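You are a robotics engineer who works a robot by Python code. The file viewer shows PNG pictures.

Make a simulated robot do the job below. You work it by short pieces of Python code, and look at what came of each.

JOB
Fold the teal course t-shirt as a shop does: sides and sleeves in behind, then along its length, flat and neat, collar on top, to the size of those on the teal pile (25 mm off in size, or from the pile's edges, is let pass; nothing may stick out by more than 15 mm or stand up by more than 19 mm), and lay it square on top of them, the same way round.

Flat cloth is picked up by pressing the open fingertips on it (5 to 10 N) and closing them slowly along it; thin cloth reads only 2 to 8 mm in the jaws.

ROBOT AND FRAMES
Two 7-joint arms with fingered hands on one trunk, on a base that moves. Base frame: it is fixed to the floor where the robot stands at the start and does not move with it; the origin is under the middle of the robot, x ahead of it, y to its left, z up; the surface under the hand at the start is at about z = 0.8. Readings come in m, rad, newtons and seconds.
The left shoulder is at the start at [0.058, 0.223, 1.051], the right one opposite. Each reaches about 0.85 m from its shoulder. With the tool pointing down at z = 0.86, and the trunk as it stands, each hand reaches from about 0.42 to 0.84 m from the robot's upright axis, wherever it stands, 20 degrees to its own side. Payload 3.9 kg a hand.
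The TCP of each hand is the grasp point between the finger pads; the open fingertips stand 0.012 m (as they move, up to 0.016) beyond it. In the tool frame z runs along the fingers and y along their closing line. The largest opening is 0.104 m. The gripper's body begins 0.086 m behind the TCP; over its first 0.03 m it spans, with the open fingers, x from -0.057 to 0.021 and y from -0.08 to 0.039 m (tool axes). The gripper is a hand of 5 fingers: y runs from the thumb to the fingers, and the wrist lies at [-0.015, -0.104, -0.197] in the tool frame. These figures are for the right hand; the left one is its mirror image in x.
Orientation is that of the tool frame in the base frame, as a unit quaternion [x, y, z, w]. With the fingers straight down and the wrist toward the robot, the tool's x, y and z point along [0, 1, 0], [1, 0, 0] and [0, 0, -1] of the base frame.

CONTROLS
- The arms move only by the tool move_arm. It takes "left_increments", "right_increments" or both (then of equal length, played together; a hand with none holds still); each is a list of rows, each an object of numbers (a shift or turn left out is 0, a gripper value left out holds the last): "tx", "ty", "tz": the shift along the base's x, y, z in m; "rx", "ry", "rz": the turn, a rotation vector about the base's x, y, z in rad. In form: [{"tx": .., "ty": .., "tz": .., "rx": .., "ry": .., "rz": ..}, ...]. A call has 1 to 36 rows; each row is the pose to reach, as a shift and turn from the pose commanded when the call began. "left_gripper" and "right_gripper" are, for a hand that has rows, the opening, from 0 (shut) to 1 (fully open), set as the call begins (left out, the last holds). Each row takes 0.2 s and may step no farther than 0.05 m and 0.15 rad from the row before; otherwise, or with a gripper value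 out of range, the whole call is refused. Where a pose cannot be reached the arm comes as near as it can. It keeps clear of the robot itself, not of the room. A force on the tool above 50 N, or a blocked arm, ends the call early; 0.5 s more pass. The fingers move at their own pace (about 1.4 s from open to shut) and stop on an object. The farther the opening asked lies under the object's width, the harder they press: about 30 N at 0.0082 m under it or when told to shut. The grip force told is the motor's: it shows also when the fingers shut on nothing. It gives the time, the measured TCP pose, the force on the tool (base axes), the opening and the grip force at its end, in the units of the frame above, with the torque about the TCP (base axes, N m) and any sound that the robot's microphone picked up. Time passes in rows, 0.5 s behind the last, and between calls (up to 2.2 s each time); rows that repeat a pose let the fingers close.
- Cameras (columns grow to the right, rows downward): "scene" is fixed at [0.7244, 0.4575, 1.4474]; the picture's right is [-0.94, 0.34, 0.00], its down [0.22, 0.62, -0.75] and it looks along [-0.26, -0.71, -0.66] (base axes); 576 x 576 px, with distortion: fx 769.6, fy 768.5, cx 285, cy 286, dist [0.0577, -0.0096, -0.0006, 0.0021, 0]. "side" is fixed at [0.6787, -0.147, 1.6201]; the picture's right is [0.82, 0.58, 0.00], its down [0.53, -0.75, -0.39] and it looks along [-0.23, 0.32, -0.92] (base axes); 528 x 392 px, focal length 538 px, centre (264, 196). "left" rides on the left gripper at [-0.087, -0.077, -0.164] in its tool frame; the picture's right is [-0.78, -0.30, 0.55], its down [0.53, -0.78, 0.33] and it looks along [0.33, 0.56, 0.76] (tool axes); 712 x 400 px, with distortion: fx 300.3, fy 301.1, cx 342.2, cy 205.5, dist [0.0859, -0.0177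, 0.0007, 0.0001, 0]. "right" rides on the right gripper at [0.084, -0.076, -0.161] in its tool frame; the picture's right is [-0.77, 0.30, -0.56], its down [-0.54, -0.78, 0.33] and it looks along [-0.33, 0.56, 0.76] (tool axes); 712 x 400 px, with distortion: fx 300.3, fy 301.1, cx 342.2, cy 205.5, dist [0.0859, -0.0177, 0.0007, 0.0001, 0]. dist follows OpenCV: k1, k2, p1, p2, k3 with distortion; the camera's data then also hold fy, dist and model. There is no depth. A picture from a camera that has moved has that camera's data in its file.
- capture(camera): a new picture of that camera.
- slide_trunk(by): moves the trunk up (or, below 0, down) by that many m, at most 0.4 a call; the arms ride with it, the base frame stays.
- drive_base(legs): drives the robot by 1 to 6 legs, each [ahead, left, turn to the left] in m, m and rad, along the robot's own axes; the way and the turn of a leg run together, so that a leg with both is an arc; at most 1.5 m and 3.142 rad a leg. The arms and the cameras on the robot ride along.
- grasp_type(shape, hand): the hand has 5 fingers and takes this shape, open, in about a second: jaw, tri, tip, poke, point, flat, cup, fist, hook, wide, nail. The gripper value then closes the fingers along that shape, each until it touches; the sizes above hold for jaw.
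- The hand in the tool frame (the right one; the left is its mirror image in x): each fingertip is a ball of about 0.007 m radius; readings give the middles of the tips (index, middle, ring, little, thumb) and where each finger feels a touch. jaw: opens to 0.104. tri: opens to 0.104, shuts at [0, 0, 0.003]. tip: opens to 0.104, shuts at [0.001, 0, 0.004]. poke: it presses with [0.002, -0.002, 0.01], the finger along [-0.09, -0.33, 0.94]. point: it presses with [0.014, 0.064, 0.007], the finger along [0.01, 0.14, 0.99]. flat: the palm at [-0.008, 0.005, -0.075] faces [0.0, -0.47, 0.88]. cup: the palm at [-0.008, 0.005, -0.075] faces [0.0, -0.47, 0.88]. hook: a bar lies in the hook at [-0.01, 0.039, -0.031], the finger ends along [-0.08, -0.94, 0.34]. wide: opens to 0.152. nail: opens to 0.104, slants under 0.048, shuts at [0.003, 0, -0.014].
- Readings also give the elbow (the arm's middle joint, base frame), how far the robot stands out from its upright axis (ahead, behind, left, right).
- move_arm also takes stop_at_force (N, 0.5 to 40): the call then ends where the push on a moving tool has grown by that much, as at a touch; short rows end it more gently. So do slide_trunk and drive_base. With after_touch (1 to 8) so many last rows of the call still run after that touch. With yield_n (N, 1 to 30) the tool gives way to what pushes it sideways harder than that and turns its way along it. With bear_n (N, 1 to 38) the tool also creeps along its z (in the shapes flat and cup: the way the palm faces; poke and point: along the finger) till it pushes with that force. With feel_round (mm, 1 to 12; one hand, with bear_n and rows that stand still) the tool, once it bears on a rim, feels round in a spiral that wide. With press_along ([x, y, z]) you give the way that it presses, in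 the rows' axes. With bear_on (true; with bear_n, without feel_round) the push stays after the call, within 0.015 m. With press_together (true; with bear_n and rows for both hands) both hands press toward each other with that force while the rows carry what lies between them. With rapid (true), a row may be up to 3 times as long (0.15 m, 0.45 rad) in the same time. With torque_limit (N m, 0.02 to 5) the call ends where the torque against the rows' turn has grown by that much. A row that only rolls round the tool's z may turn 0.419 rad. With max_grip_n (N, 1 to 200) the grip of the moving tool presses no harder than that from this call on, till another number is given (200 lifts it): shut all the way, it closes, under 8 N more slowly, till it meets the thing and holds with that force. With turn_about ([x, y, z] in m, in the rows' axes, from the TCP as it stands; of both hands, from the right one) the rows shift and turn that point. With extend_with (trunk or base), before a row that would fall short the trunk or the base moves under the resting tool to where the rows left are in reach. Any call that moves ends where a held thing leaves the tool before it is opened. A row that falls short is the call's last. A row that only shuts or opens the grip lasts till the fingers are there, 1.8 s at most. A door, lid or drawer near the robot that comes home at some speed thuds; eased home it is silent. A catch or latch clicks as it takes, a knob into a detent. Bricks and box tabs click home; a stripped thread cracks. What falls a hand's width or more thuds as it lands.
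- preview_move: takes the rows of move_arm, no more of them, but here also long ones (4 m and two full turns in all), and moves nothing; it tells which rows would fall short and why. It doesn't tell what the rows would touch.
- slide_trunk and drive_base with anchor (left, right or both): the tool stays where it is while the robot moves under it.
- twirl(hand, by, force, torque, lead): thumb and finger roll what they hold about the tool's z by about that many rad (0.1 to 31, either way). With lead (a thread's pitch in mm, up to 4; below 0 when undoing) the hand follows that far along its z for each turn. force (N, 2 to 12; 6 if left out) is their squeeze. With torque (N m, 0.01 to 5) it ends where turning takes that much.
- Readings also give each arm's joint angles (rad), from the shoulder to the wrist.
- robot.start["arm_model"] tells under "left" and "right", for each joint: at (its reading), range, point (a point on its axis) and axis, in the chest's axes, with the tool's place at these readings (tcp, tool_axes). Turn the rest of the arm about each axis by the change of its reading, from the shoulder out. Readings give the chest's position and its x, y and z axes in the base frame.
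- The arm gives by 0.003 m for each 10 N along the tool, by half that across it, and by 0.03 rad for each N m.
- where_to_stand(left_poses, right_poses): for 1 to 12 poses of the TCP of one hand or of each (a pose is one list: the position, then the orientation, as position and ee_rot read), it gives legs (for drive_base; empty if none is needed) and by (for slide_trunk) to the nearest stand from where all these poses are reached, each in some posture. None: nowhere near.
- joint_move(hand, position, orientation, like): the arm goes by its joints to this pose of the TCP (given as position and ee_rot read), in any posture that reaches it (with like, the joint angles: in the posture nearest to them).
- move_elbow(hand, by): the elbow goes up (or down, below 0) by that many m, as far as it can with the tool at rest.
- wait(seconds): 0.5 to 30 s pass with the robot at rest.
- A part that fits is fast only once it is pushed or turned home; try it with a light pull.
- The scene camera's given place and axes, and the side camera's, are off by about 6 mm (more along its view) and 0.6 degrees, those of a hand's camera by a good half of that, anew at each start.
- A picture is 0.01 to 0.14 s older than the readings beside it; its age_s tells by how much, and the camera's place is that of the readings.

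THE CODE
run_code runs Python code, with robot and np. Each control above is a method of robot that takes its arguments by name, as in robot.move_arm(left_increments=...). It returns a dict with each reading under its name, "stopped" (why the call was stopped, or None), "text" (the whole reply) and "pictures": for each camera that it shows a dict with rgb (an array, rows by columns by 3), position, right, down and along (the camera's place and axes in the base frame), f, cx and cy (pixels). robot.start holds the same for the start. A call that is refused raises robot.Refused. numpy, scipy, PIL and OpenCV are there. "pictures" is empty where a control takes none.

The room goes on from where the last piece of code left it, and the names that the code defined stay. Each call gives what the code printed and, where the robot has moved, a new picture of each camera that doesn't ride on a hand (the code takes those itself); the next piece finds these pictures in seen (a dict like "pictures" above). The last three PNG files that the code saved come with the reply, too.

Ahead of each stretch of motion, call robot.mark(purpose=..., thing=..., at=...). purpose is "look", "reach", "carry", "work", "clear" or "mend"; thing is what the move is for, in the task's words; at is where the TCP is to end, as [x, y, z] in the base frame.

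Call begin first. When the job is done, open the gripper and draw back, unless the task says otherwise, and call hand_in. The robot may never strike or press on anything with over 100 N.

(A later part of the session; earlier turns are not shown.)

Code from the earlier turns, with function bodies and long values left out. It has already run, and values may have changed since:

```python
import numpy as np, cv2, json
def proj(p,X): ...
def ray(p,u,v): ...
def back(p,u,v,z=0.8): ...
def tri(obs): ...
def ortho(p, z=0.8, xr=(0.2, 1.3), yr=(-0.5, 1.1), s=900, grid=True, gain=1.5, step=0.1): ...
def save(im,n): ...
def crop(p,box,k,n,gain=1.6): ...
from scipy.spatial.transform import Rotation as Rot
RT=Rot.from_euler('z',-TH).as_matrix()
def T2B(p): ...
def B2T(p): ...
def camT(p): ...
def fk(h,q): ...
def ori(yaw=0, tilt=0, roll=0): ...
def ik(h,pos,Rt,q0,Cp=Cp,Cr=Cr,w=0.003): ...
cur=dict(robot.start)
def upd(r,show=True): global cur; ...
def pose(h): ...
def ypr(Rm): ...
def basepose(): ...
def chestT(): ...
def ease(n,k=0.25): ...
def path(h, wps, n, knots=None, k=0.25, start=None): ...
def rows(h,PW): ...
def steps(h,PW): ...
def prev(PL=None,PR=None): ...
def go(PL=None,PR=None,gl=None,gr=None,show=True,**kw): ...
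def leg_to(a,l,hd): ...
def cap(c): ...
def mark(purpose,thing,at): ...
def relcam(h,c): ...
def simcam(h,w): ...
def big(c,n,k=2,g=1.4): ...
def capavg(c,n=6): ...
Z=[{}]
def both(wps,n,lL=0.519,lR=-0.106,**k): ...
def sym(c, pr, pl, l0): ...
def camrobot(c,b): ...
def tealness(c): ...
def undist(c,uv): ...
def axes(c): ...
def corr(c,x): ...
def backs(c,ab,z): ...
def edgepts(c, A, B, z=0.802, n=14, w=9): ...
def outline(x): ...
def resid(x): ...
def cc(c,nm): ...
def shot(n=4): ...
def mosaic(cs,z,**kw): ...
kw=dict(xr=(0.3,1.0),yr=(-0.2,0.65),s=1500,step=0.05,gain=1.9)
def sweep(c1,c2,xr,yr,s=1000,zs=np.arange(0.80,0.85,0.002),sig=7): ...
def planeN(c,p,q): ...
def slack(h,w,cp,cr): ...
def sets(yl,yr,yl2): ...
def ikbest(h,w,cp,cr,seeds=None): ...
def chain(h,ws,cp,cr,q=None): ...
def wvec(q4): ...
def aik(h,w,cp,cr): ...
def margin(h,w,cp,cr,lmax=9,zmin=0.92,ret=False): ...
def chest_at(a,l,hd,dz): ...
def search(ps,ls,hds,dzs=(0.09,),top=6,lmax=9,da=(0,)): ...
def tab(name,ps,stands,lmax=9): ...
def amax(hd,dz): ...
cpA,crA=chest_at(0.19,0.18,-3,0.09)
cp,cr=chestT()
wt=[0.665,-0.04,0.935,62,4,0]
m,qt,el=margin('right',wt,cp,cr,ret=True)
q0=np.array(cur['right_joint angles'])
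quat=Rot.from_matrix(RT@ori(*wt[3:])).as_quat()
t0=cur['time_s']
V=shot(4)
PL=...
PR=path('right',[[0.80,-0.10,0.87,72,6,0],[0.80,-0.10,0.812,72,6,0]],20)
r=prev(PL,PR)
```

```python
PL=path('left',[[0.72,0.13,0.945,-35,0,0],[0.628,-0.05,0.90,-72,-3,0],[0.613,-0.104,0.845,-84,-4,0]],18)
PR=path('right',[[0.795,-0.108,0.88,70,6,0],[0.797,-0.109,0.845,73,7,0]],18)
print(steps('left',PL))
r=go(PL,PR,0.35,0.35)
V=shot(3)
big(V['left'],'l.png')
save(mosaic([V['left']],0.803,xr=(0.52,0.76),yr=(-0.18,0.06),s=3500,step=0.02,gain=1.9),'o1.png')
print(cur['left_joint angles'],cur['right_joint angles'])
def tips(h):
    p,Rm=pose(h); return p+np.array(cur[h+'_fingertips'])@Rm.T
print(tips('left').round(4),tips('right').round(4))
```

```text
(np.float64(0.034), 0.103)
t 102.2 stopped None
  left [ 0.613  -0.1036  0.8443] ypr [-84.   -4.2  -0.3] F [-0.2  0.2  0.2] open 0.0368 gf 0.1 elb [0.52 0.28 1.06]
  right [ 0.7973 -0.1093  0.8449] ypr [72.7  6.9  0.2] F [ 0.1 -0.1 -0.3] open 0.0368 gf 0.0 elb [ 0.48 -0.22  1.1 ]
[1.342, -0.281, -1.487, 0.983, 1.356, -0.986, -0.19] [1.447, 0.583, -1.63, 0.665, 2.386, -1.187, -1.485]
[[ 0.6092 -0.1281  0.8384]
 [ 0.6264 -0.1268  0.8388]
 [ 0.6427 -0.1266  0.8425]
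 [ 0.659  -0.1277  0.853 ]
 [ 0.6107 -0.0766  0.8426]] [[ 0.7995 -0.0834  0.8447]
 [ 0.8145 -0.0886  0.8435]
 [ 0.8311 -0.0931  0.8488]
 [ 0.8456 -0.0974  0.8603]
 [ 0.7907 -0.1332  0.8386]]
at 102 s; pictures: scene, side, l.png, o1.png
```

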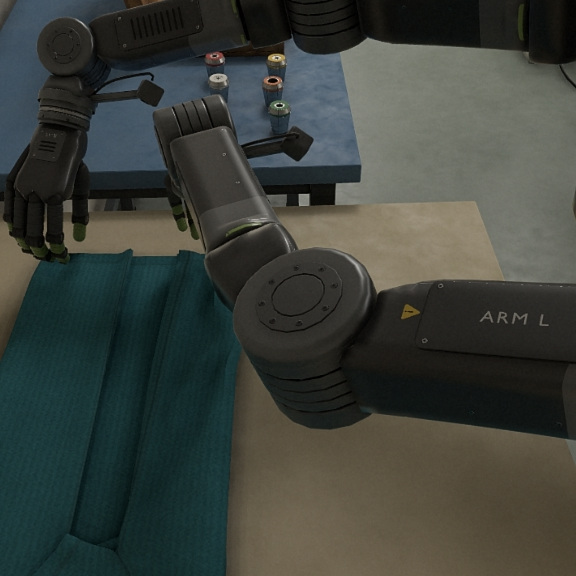

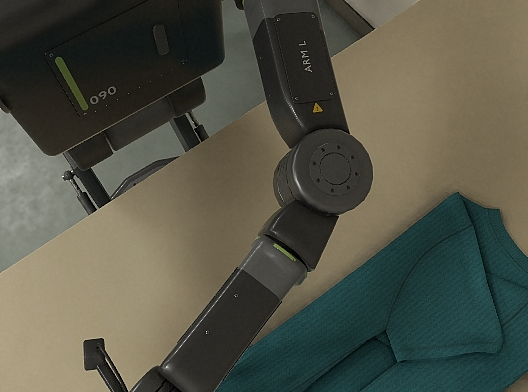

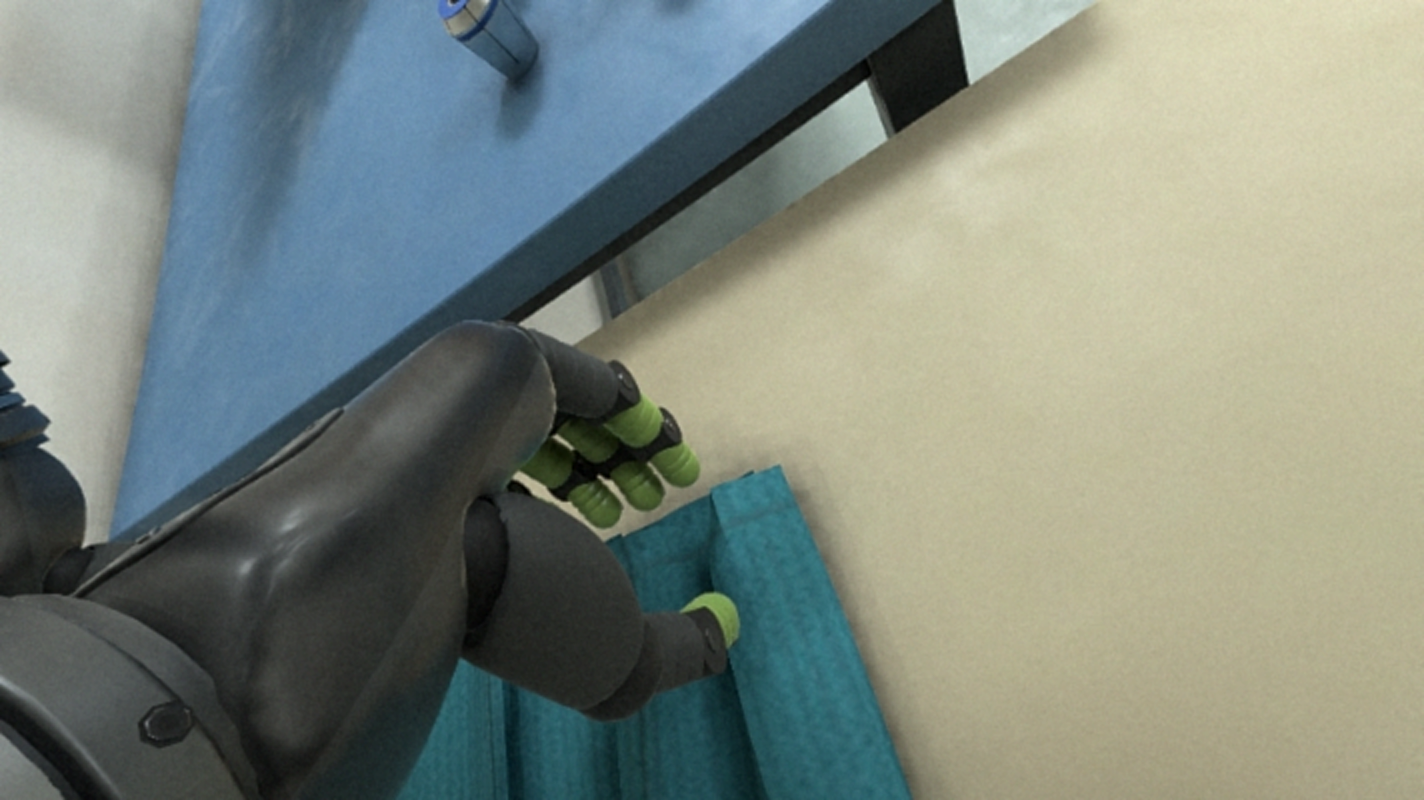

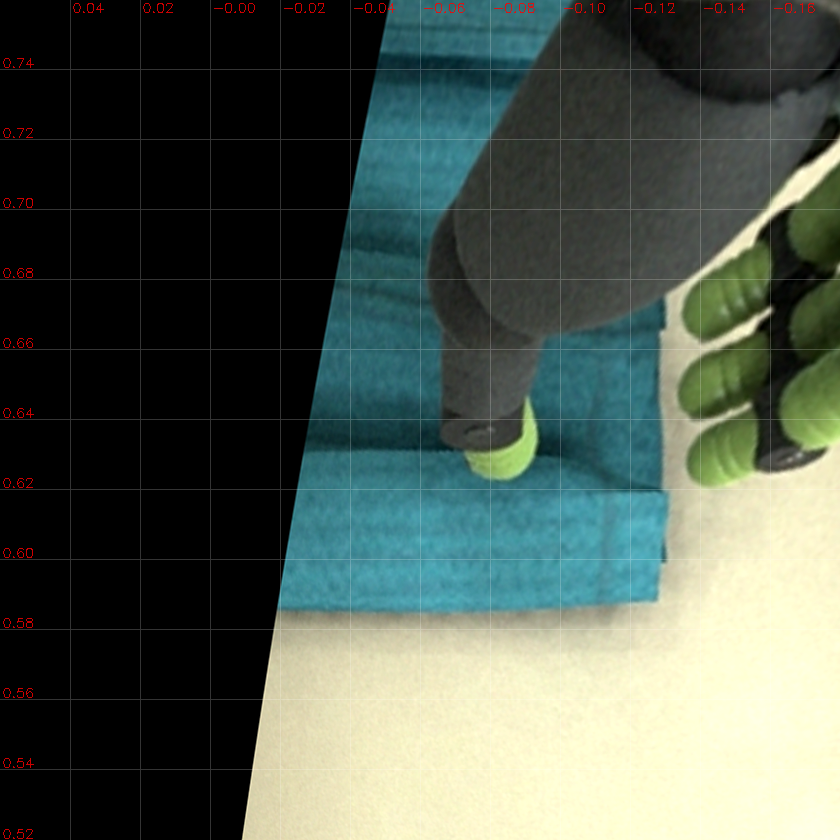

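```python
PL=path('left',[[0.612,-0.1055,0.82,-84,-4,0]],4);PR=path('right',[[0.797,-0.109,0.82,73,7,0]],4)
r=go(PL,PR,show=False)
r=upd(robot.move_arm(left_increments=Z*5,right_increments=Z*5,bear_n=8))
r=upd(robot.move_arm(left_increments=Z*7,right_increments=Z*7,bear_n=8,left_gripper=0,right_gripper=0))
print(cur['left_fingertips'],cur['right_fingertips'])
Va=shot(2)
mark('work','hem of the t-shirt (fold it up to the shoulders)',[0.73,0.51,0.85])
PL=path('left',[[0.612,-0.10,0.832,-84,-3,0],[0.612,-0.075,0.87,-84,-2,0]],6);PR=path('right',[[0.797,-0.103,0.832,73,6,0],[0.797,-0.078,0.87,73,5,0]],6)
r=go(PL,PR)
V=shot(3)
big(V['left'],'l.png');big(V['right'],'r.png')
```

```text
t 105.2 stopped None
  left [ 0.6116 -0.1066  0.8144] ypr [-84.   -3.4   0.1] F [ 0.5 -0.2  6.5] open 0.0374 gf 0.1 elb [0.51 0.27 1.05]
  right [ 0.7976 -0.1077  0.8137] ypr [73.2  7.  -0.2] F [ 0.1 -0.1  3.6] open 0.0304 gf 2.3 elb [ 0.48 -0.21  1.08]
t 108.0 stopped None
  left [ 0.6113 -0.1062  0.8143] ypr [-84.1  -3.6   0.3] F [-2.7  1.2 17.2] open 0.0 gf 30.6 elb [0.51 0.27 1.04]
  right [ 0.7976 -0.106   0.8125] ypr [73.5  7.4 -0.3] F [-0.7  0.7  9. ] open 0.009 gf 29.7 elb [ 0.48 -0.2   1.07]
[[-0.0057, -0.0003, 0.0025], [0.0112, -0.0003, 0.0038], [0.0281, 0.0004, 0.0008], [0.0422, 0.0011, -0.0119], [0.001, -0.0156, 0.0034]] [[0.0003, 0.0132, 0.0036], [-0.0113, 0.0117, 0.0028], [-0.0275, 0.0071, 0.0002], [-0.0433, 0.0084, -0.0118], [-0.0007, -0.0018, -0.001]]
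t 111.2 stopped None
  left [ 0.6125 -0.0741  0.8661] ypr [-84.   -2.2   0. ] F [ 0.6 -1.6 -0.2] open 0.0 gf 29.3 elb [0.54 0.32 1.08]
  right [ 0.797  -0.0792  0.8651] ypr [72.8  5.   0. ] F [-0.4  0.2 -0.3] open 0.0058 gf 30.2 elb [ 0.48 -0.22  1.11]
at 114 s; pictures: scene, side, l.png, r.png
```

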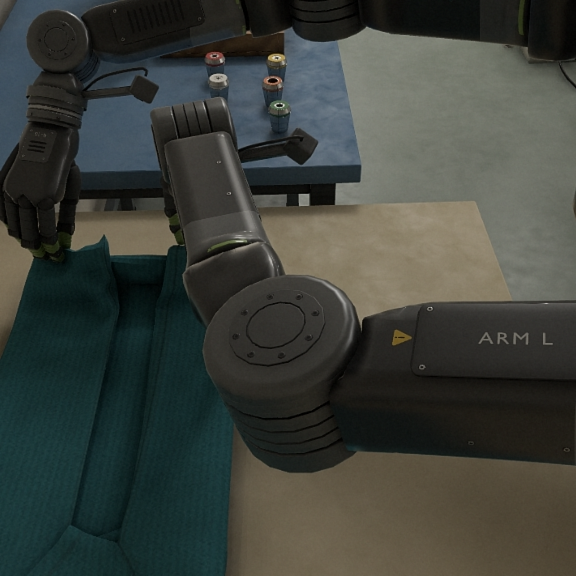

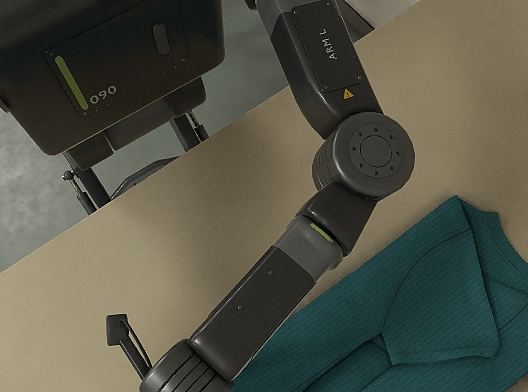

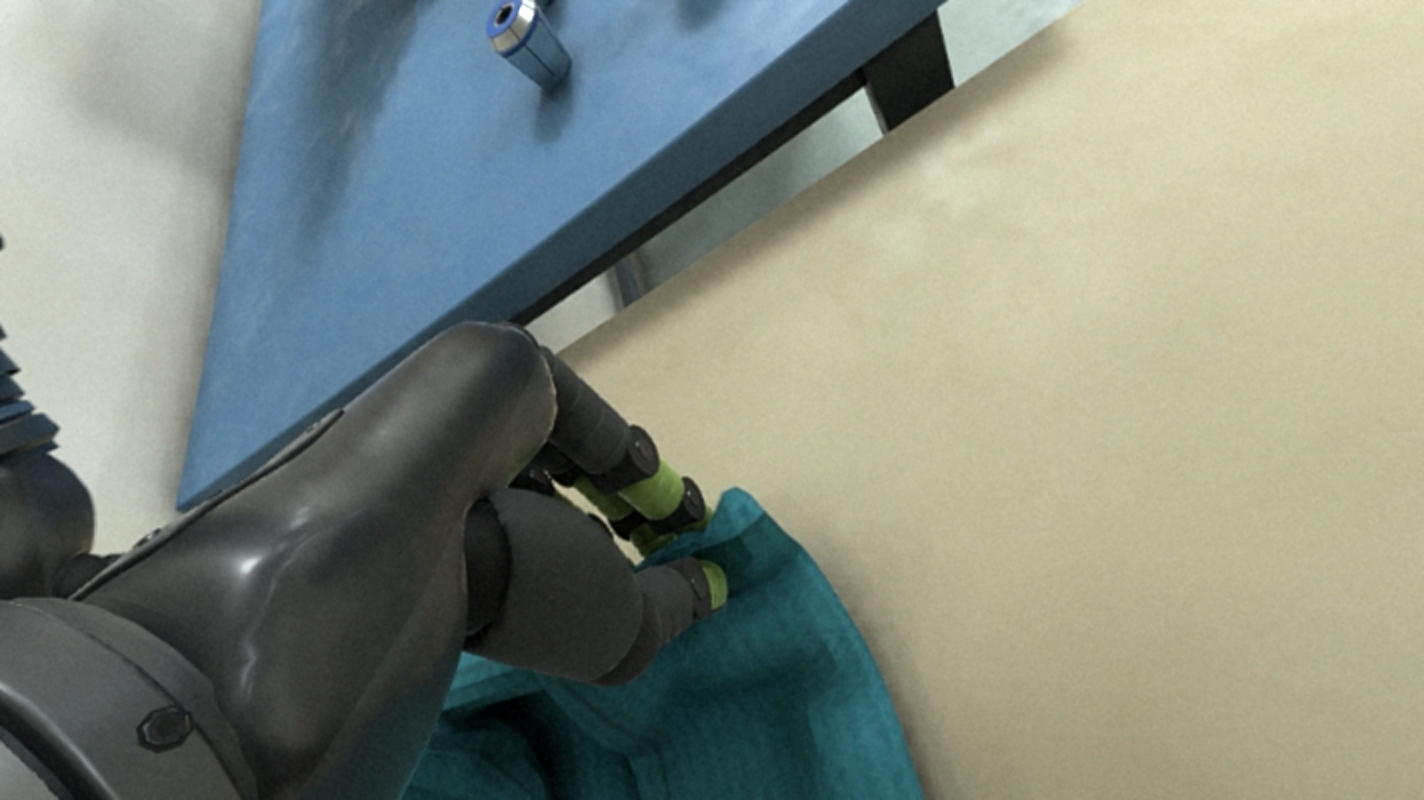

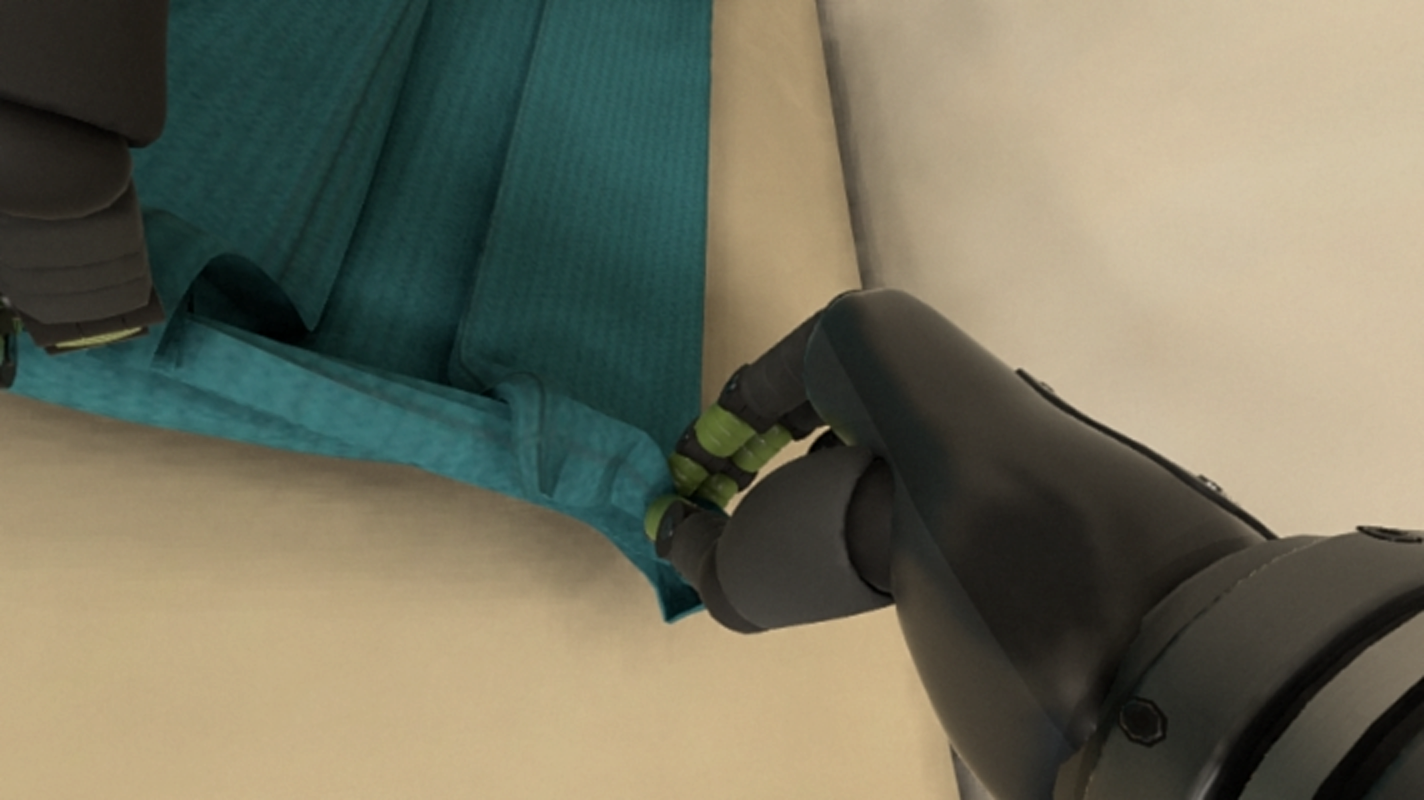

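```python
save(mosaic([V['side']],0.81,xr=(0.55,0.9),yr=(0.2,0.62),s=2500,step=0.02,gain=2.0),'o1.png')
print(chestT()[0],basepose())
for lb in [0.36,0.40,0.44,0.48]:
  for hd in [-3,2]:
    cp,cr=chest_at(0.193,lb,hd,0.09)
    print(lb,hd,[round(margin(h,w,cp,cr),2) for h,w in [('right',[0.815,0.495,0.85,73,0,0]),('right',[0.815,0.495,0.85,66,0,0]),('right',[0.815,0.495,0.85,73,0,-10]),('right',[0.815,0.495,0.85,73,15,0]),('left',[0.63,0.495,0.85,-84,0,0])]])
cp,cr=chestT()
for l,z in [(0.0,0.95),(0.06,1.01),(0.11,1.06)]:
    print(l,z,[round(margin(h,w,cp,cr),2) for h,w in [('right',[0.804,l,z,73,0,0]),('right',[0.804,l,z,68,10,0]),('left',[0.619,l,z,-84,0,0])]])
```

```text
[0.1804256  0.17967655 1.1512    ] [ 0.19304711  0.18153599 -2.94000173]
0.36 -3 [np.float64(-1.02), np.float64(-1.01), np.float64(0.1), np.float64(0.07), np.float64(0.68)]
0.36 2 [np.float64(-1.0), np.float64(0.13), np.float64(0.24), np.float64(0.23), np.float64(0.76)]
0.4 -3 [np.float64(-1.01), np.float64(0.1), np.float64(0.23), np.float64(0.19), np.float64(0.68)]
0.4 2 [np.float64(0.17), np.float64(0.24), np.float64(0.32), np.float64(0.3), np.float64(0.76)]
0.44 -3 [np.float64(0.12), np.float64(0.21), np.float64(0.3), np.float64(0.25), np.float64(0.69)]
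0.44 2 [np.float64(0.25), np.float64(0.31), np.float64(0.38), np.float64(0.34), np.float64(0.77)]
0.48 -3 [np.float64(0.2), np.float64(0.27), np.float64(0.35), np.float64(0.29), np.float64(0.73)]
0.48 2 [np.float64(0.31), np.float64(0.36), np.float64(0.42), np.float64(0.37), np.float64(0.75)]
0.0 0.95 [np.float64(0.35), np.float64(0.42), np.float64(0.52)]
0.06 1.01 [np.float64(0.35), np.float64(0.44), np.float64(0.7)]
0.11 1.06 [np.float64(0.31), np.float64(0.42), np.float64(0.75)]
at 114 s; pictures: o1.png
```

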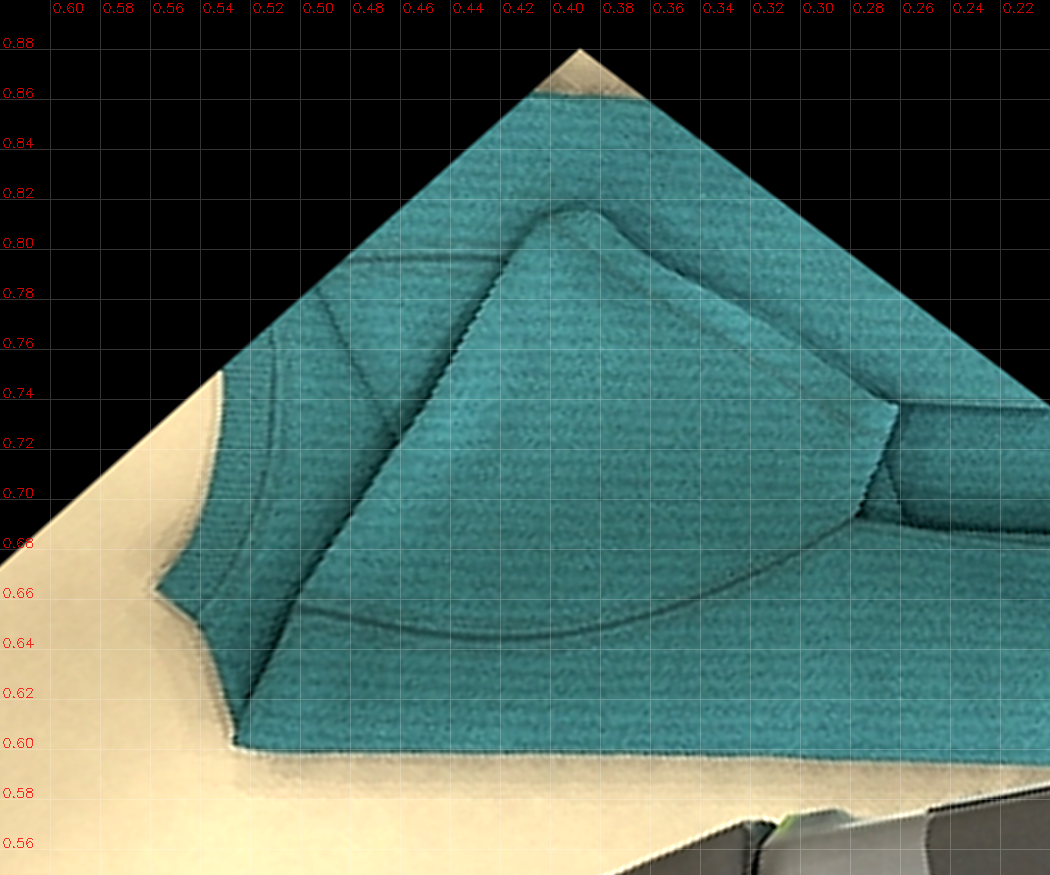

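```python
PL=path('left',[[0.613,-0.01,0.94,-85,-1,0],[0.614,0.062,1.005,-86,0,0]],10);PR=path('right',[[0.799,-0.018,0.94,70,4,0],[0.80,0.048,1.005,68,3,0]],10)
r=go(PL,PR)
Va=shot(2)
r=upd(robot.drive_base(legs=[leg_to(0.192,0.385,2)]))
print(basepose())
V=shot(3)
big(Va['right'],'r0.png');big(V['left'],'l.png');big(V['right'],'r.png')
```

```text
t 116.0 stopped None
  left [0.6147 0.0622 1.0045] ypr [-86.    0.1  -0.1] F [ 0.8  0.1 -0.3] open 0.0 gf 30.1 elb [0.55 0.46 1.13]
  right [0.8    0.0483 1.0054] ypr [68.1  2.9 -0.2] F [-0.6  0.1 -0.8] open 0.0058 gf 30.1 elb [ 0.49 -0.19  1.19]
t 118.7 stopped None
  left [0.6229 0.3009 1.0047] ypr [-81.2   0.1  -0.2] F [ 0.5 -0.  -0.2] open 0.0 gf 30.1 elb [0.53 0.69 1.13]
  right [0.8086 0.3027 1.0051] ypr [73.   2.8 -0.1] F [-0.7  0.4 -0.9] open 0.0058 gf 29.7 elb [0.53 0.04 1.19]
[0.18806342 0.38537318 1.4717733 ]
at 119 s; pictures: scene, side, r0.png, l.png, r.png
```

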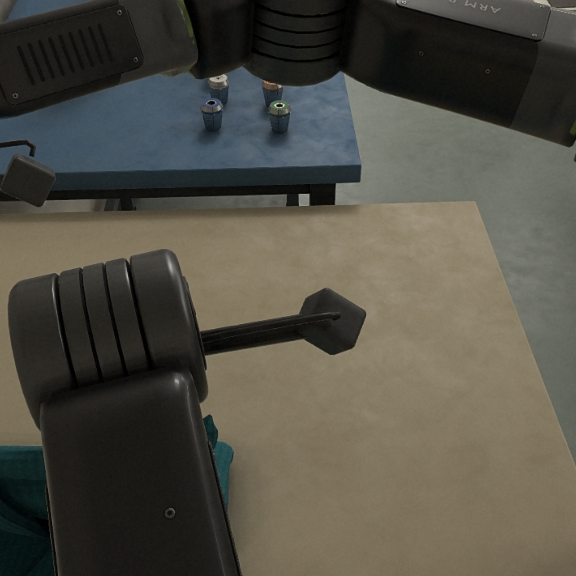

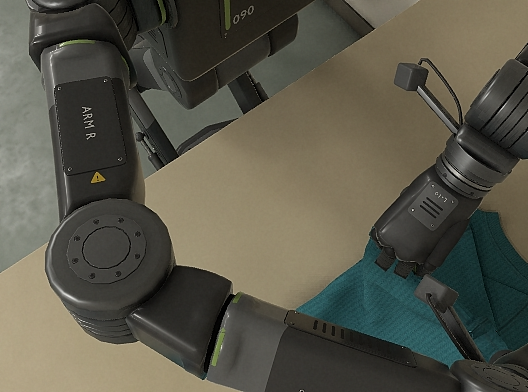

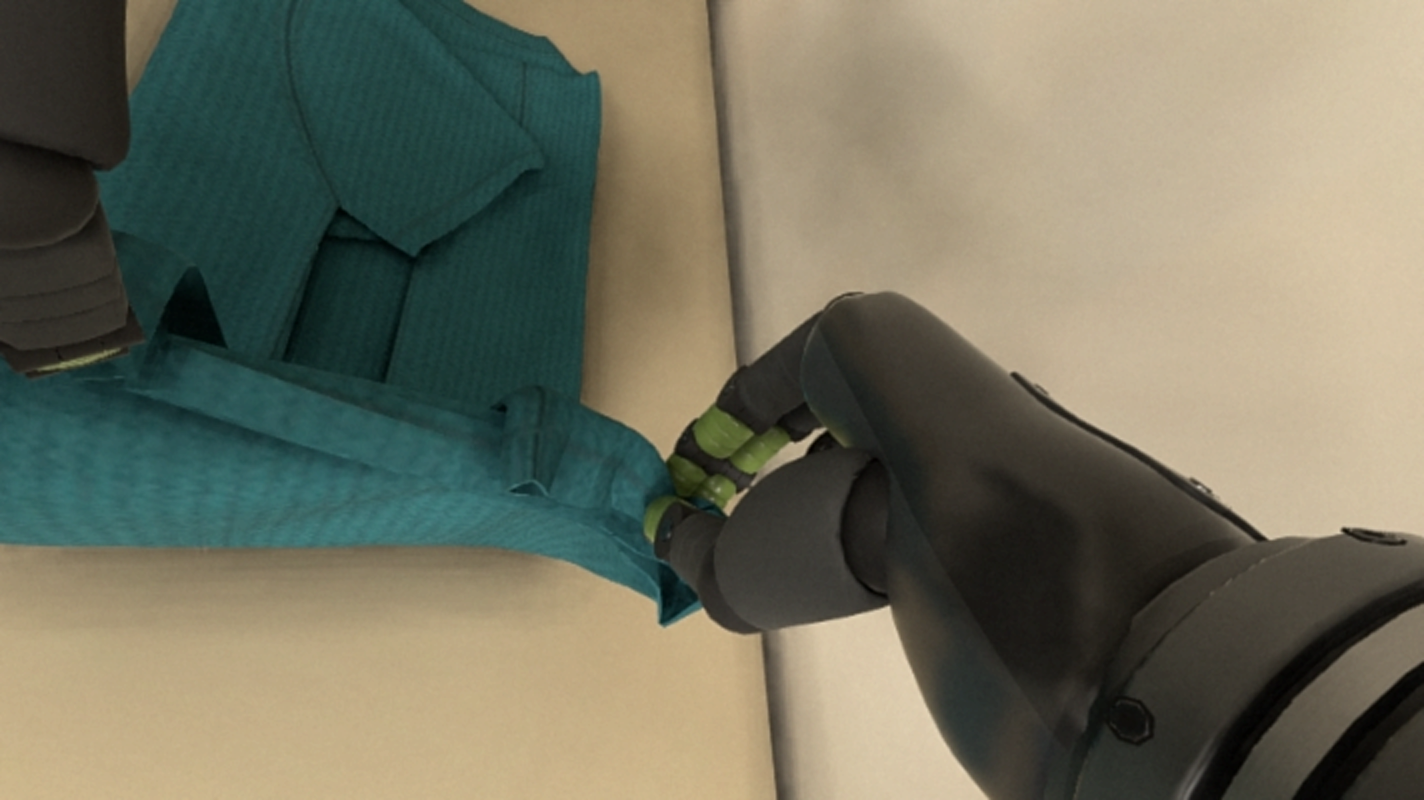

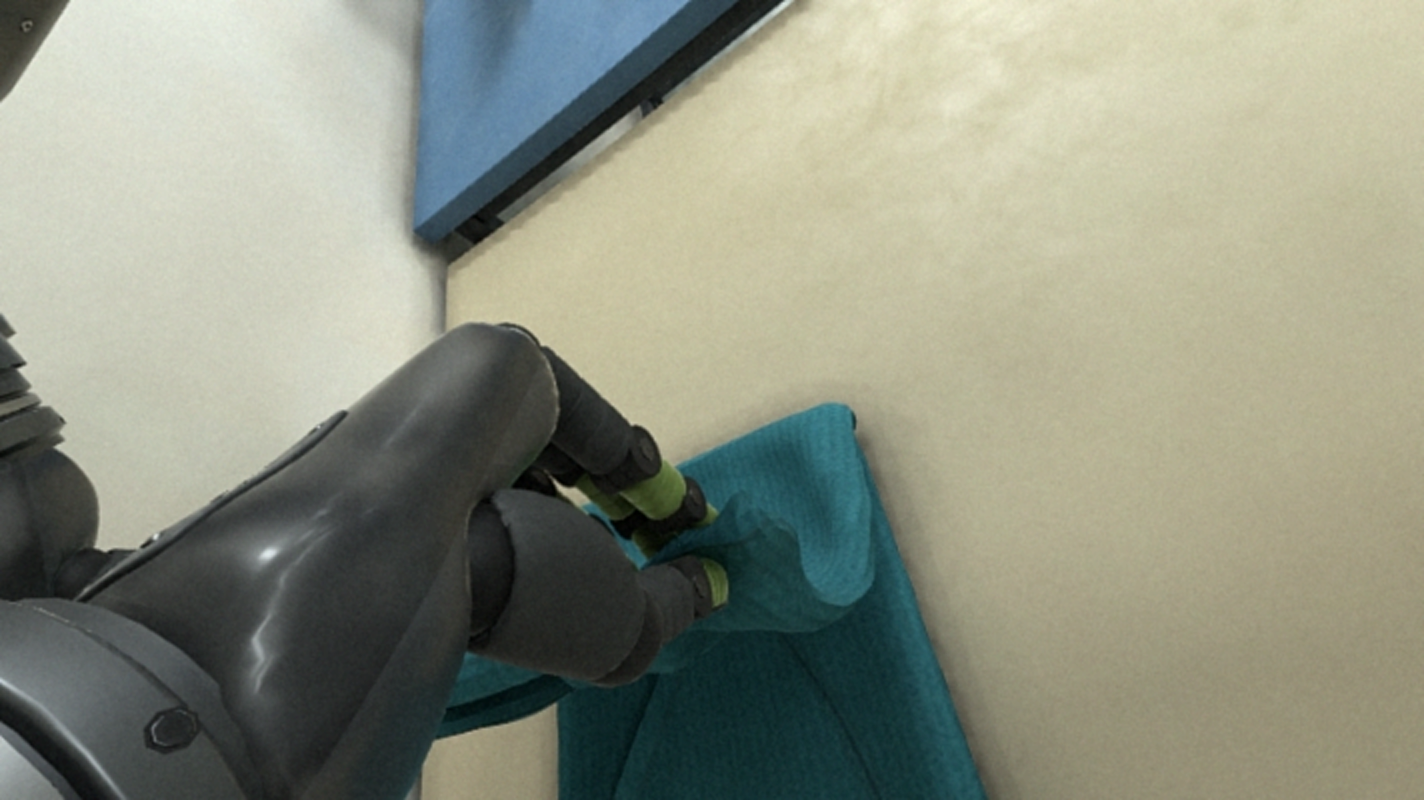

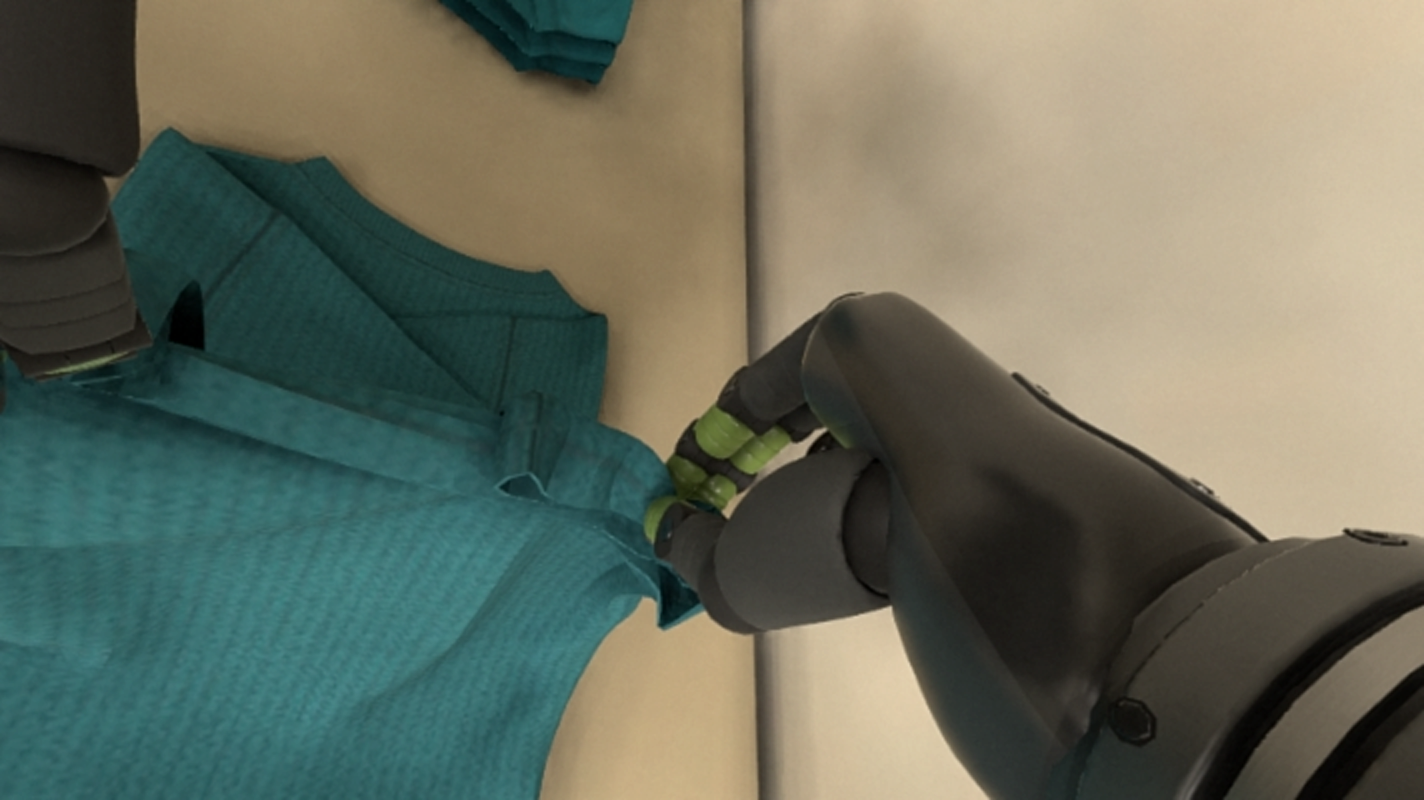

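```python
print('fold now',back(V['left'],417,202,0.825),back(V['left'],341,232,0.825))
print('collar',[back(V['right'],u,v,z).round(3) for u,v,z in [(85,63.5,0.818),(162,78,0.804),(274,135,0.804),(303,158,0.816)]])
PL=path('left',[[0.626,0.385,0.935,-84,0,0],[0.628,0.455,0.875,-86,0,0]],10);PR=path('right',[[0.812,0.382,0.935,73,0,0],[0.816,0.45,0.875,73,-2,0]],10)
r=go(PL,PR)
V=shot(3)
big(V['left'],'l.png');big(V['right'],'r.png')
save(mosaic([V['side'],V['scene']],0.825,xr=(0.5,0.95),yr=(0.1,0.65),s=2000,step=0.02,gain=2.0),'o1.png')
```

```text
fold now [0.60372709 0.18510941 0.825     ] [0.72051806 0.17965879 0.825     ]
collar [array([0.607, 0.522, 0.818]), array([0.668, 0.561, 0.804]), array([0.819, 0.551, 0.804]), array([0.866, 0.522, 0.816])]
t 121.8 stopped None
  left [0.628  0.4549 0.8748] ypr [-86.    0.   -0.2] F [ 0.8 -0.4 -0.1] open 0.0 gf 30.2 elb [0.46 0.81 1.06]
  right [0.8161 0.4496 0.8749] ypr [73.  -2.1 -0.3] F [-0.5  0.2 -0.6] open 0.0054 gf 30.4 elb [0.55 0.18 1.13]
at 122 s; pictures: scene, side, l.png, r.png, o1.png
```

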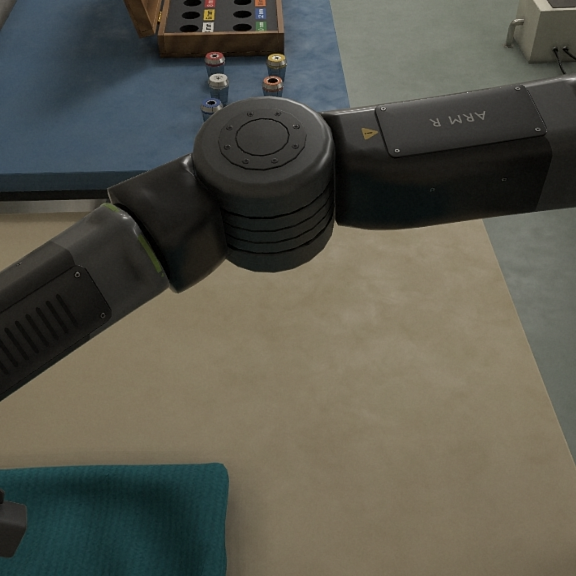

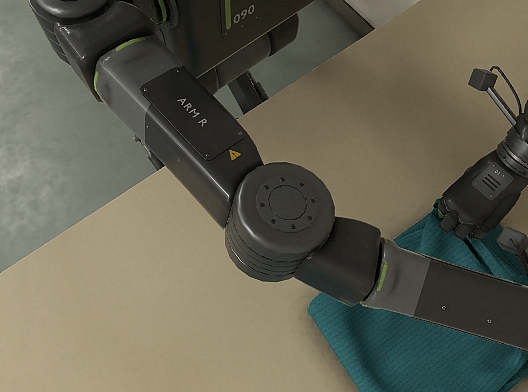

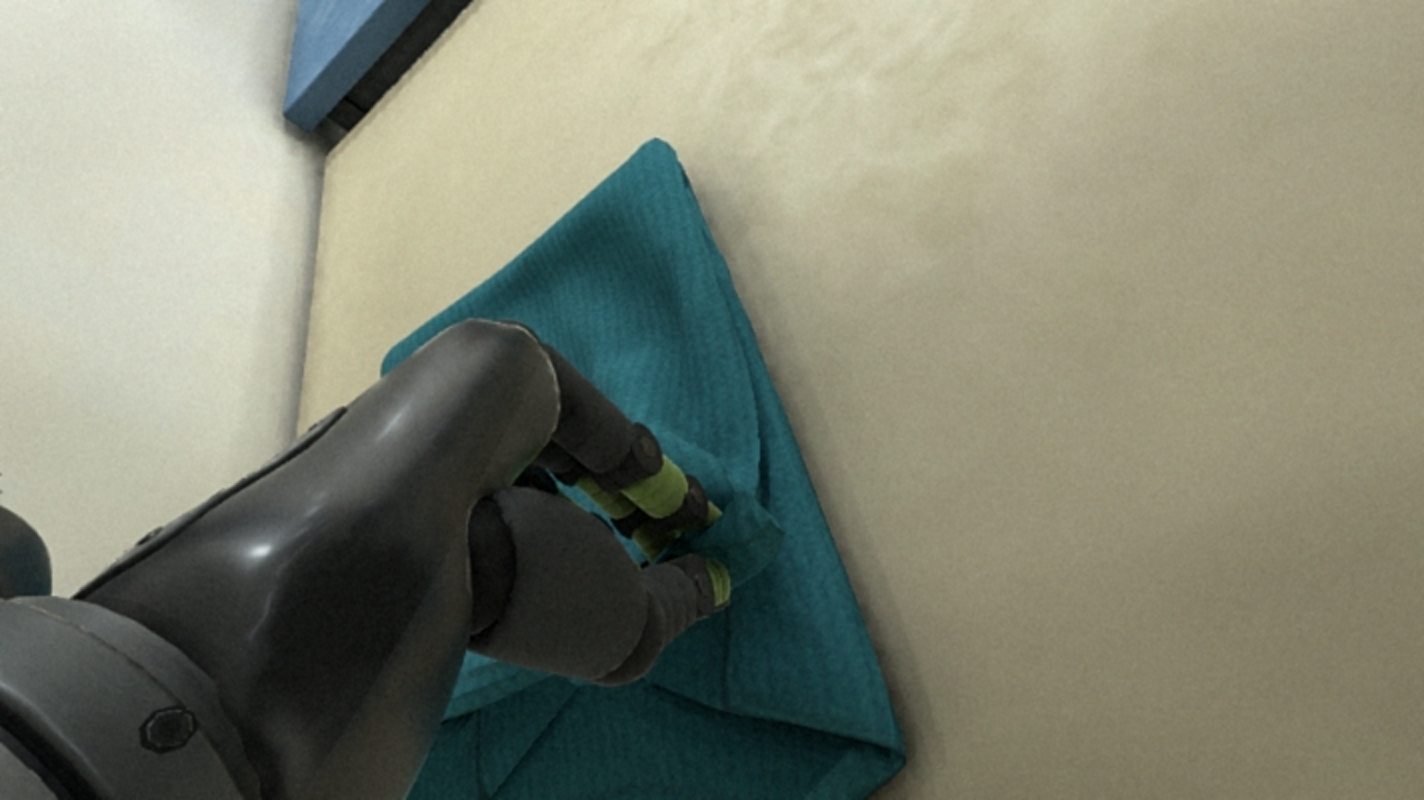

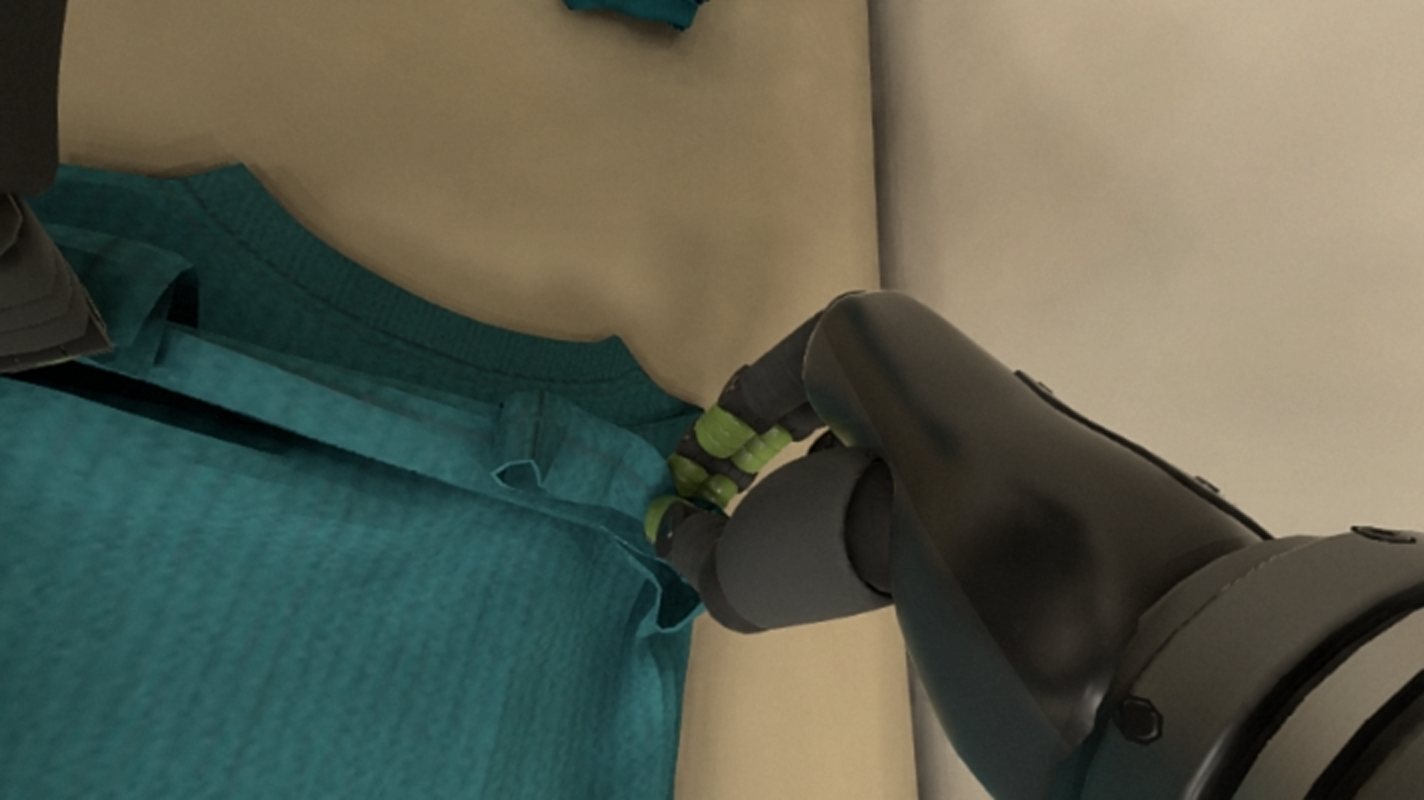

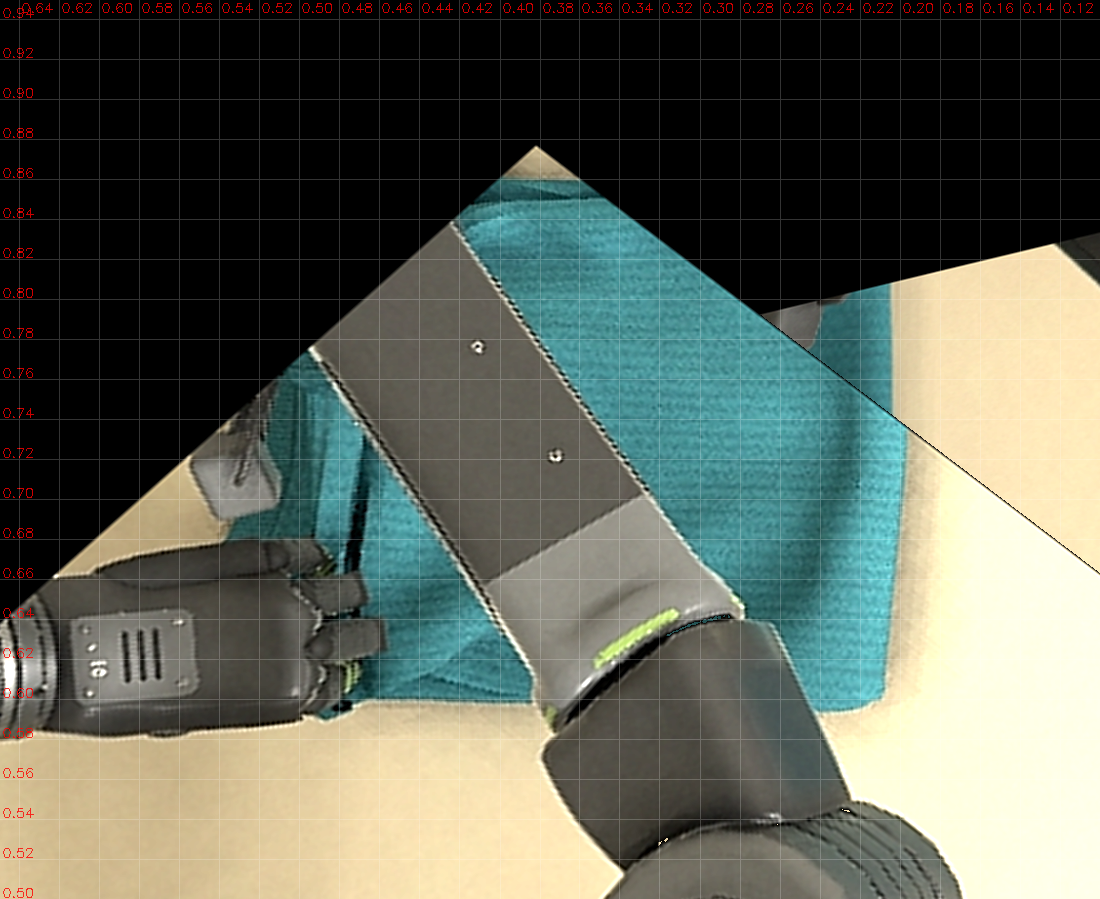

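```python
PL=path('left',[[0.629,0.476,0.856,-86,2,0],[0.629,0.490,0.841,-86,5,0]],5);PR=path('right',[[0.818,0.474,0.856,73,-3,0],[0.819,0.489,0.841,73,-4,0]],5)
r=go(PL,PR)
mark('clear','hem of the t-shirt',[0.72,0.50,0.92])
seq=[(0.002,.841),(0.009,.840),(0.019,.839),(0.030,.838),(0.040,.839),(0.047,.845),(0.048,.862),(0.040,.885),(0.022,.91),(0.0,.93),(-0.02,.94)]
PL=np.array([[0.629,0.490+d,z,-86,5-0.4*i,0] for i,(d,z) in enumerate(seq)]);PR=np.array([[0.819,0.489+d,z,73-0.6*i,-4+1.0*i,0] for i,(d,z) in enumerate(seq)])
r=go(PL,PR,0.3,0.3)
V=shot(4)
big(V['left'],'l.png');big(V['right'],'r.png')
print(cur['right_joint angles'])
```

```text
t 123.5 stopped None
  left [0.6285 0.4902 0.8408] ypr [-86.1   4.9   0.4] F [ 0.3 -0.1  0.3] open 0.0 gf 29.4 elb [0.43 0.83 1.04]
  right [0.818  0.4859 0.845 ] ypr [73.1 -3.7  0.2] F [-0.4  0.3 -0.4] open 0.0035 gf 30.4 elb [0.53 0.27 1.1 ]
t 124.5 stopped None
  left [0.6295 0.4924 0.8406] ypr [-86.1   4.9   0.4] F [-0.3  0.1  0.1] open 0.032 gf 0.0 elb [0.43 0.83 1.04]
  right [0.8171 0.4869 0.8436] ypr [73.2 -3.7  0.2] F [ 0.5 -0.  -0.5] open 0.0314 gf 0.1 elb [0.53 0.27 1.1 ]
[1.477, -0.248, -1.714, 0.202, 2.122, -1.025, -0.963]
at 125 s; pictures: scene, side, l.png, r.png
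```

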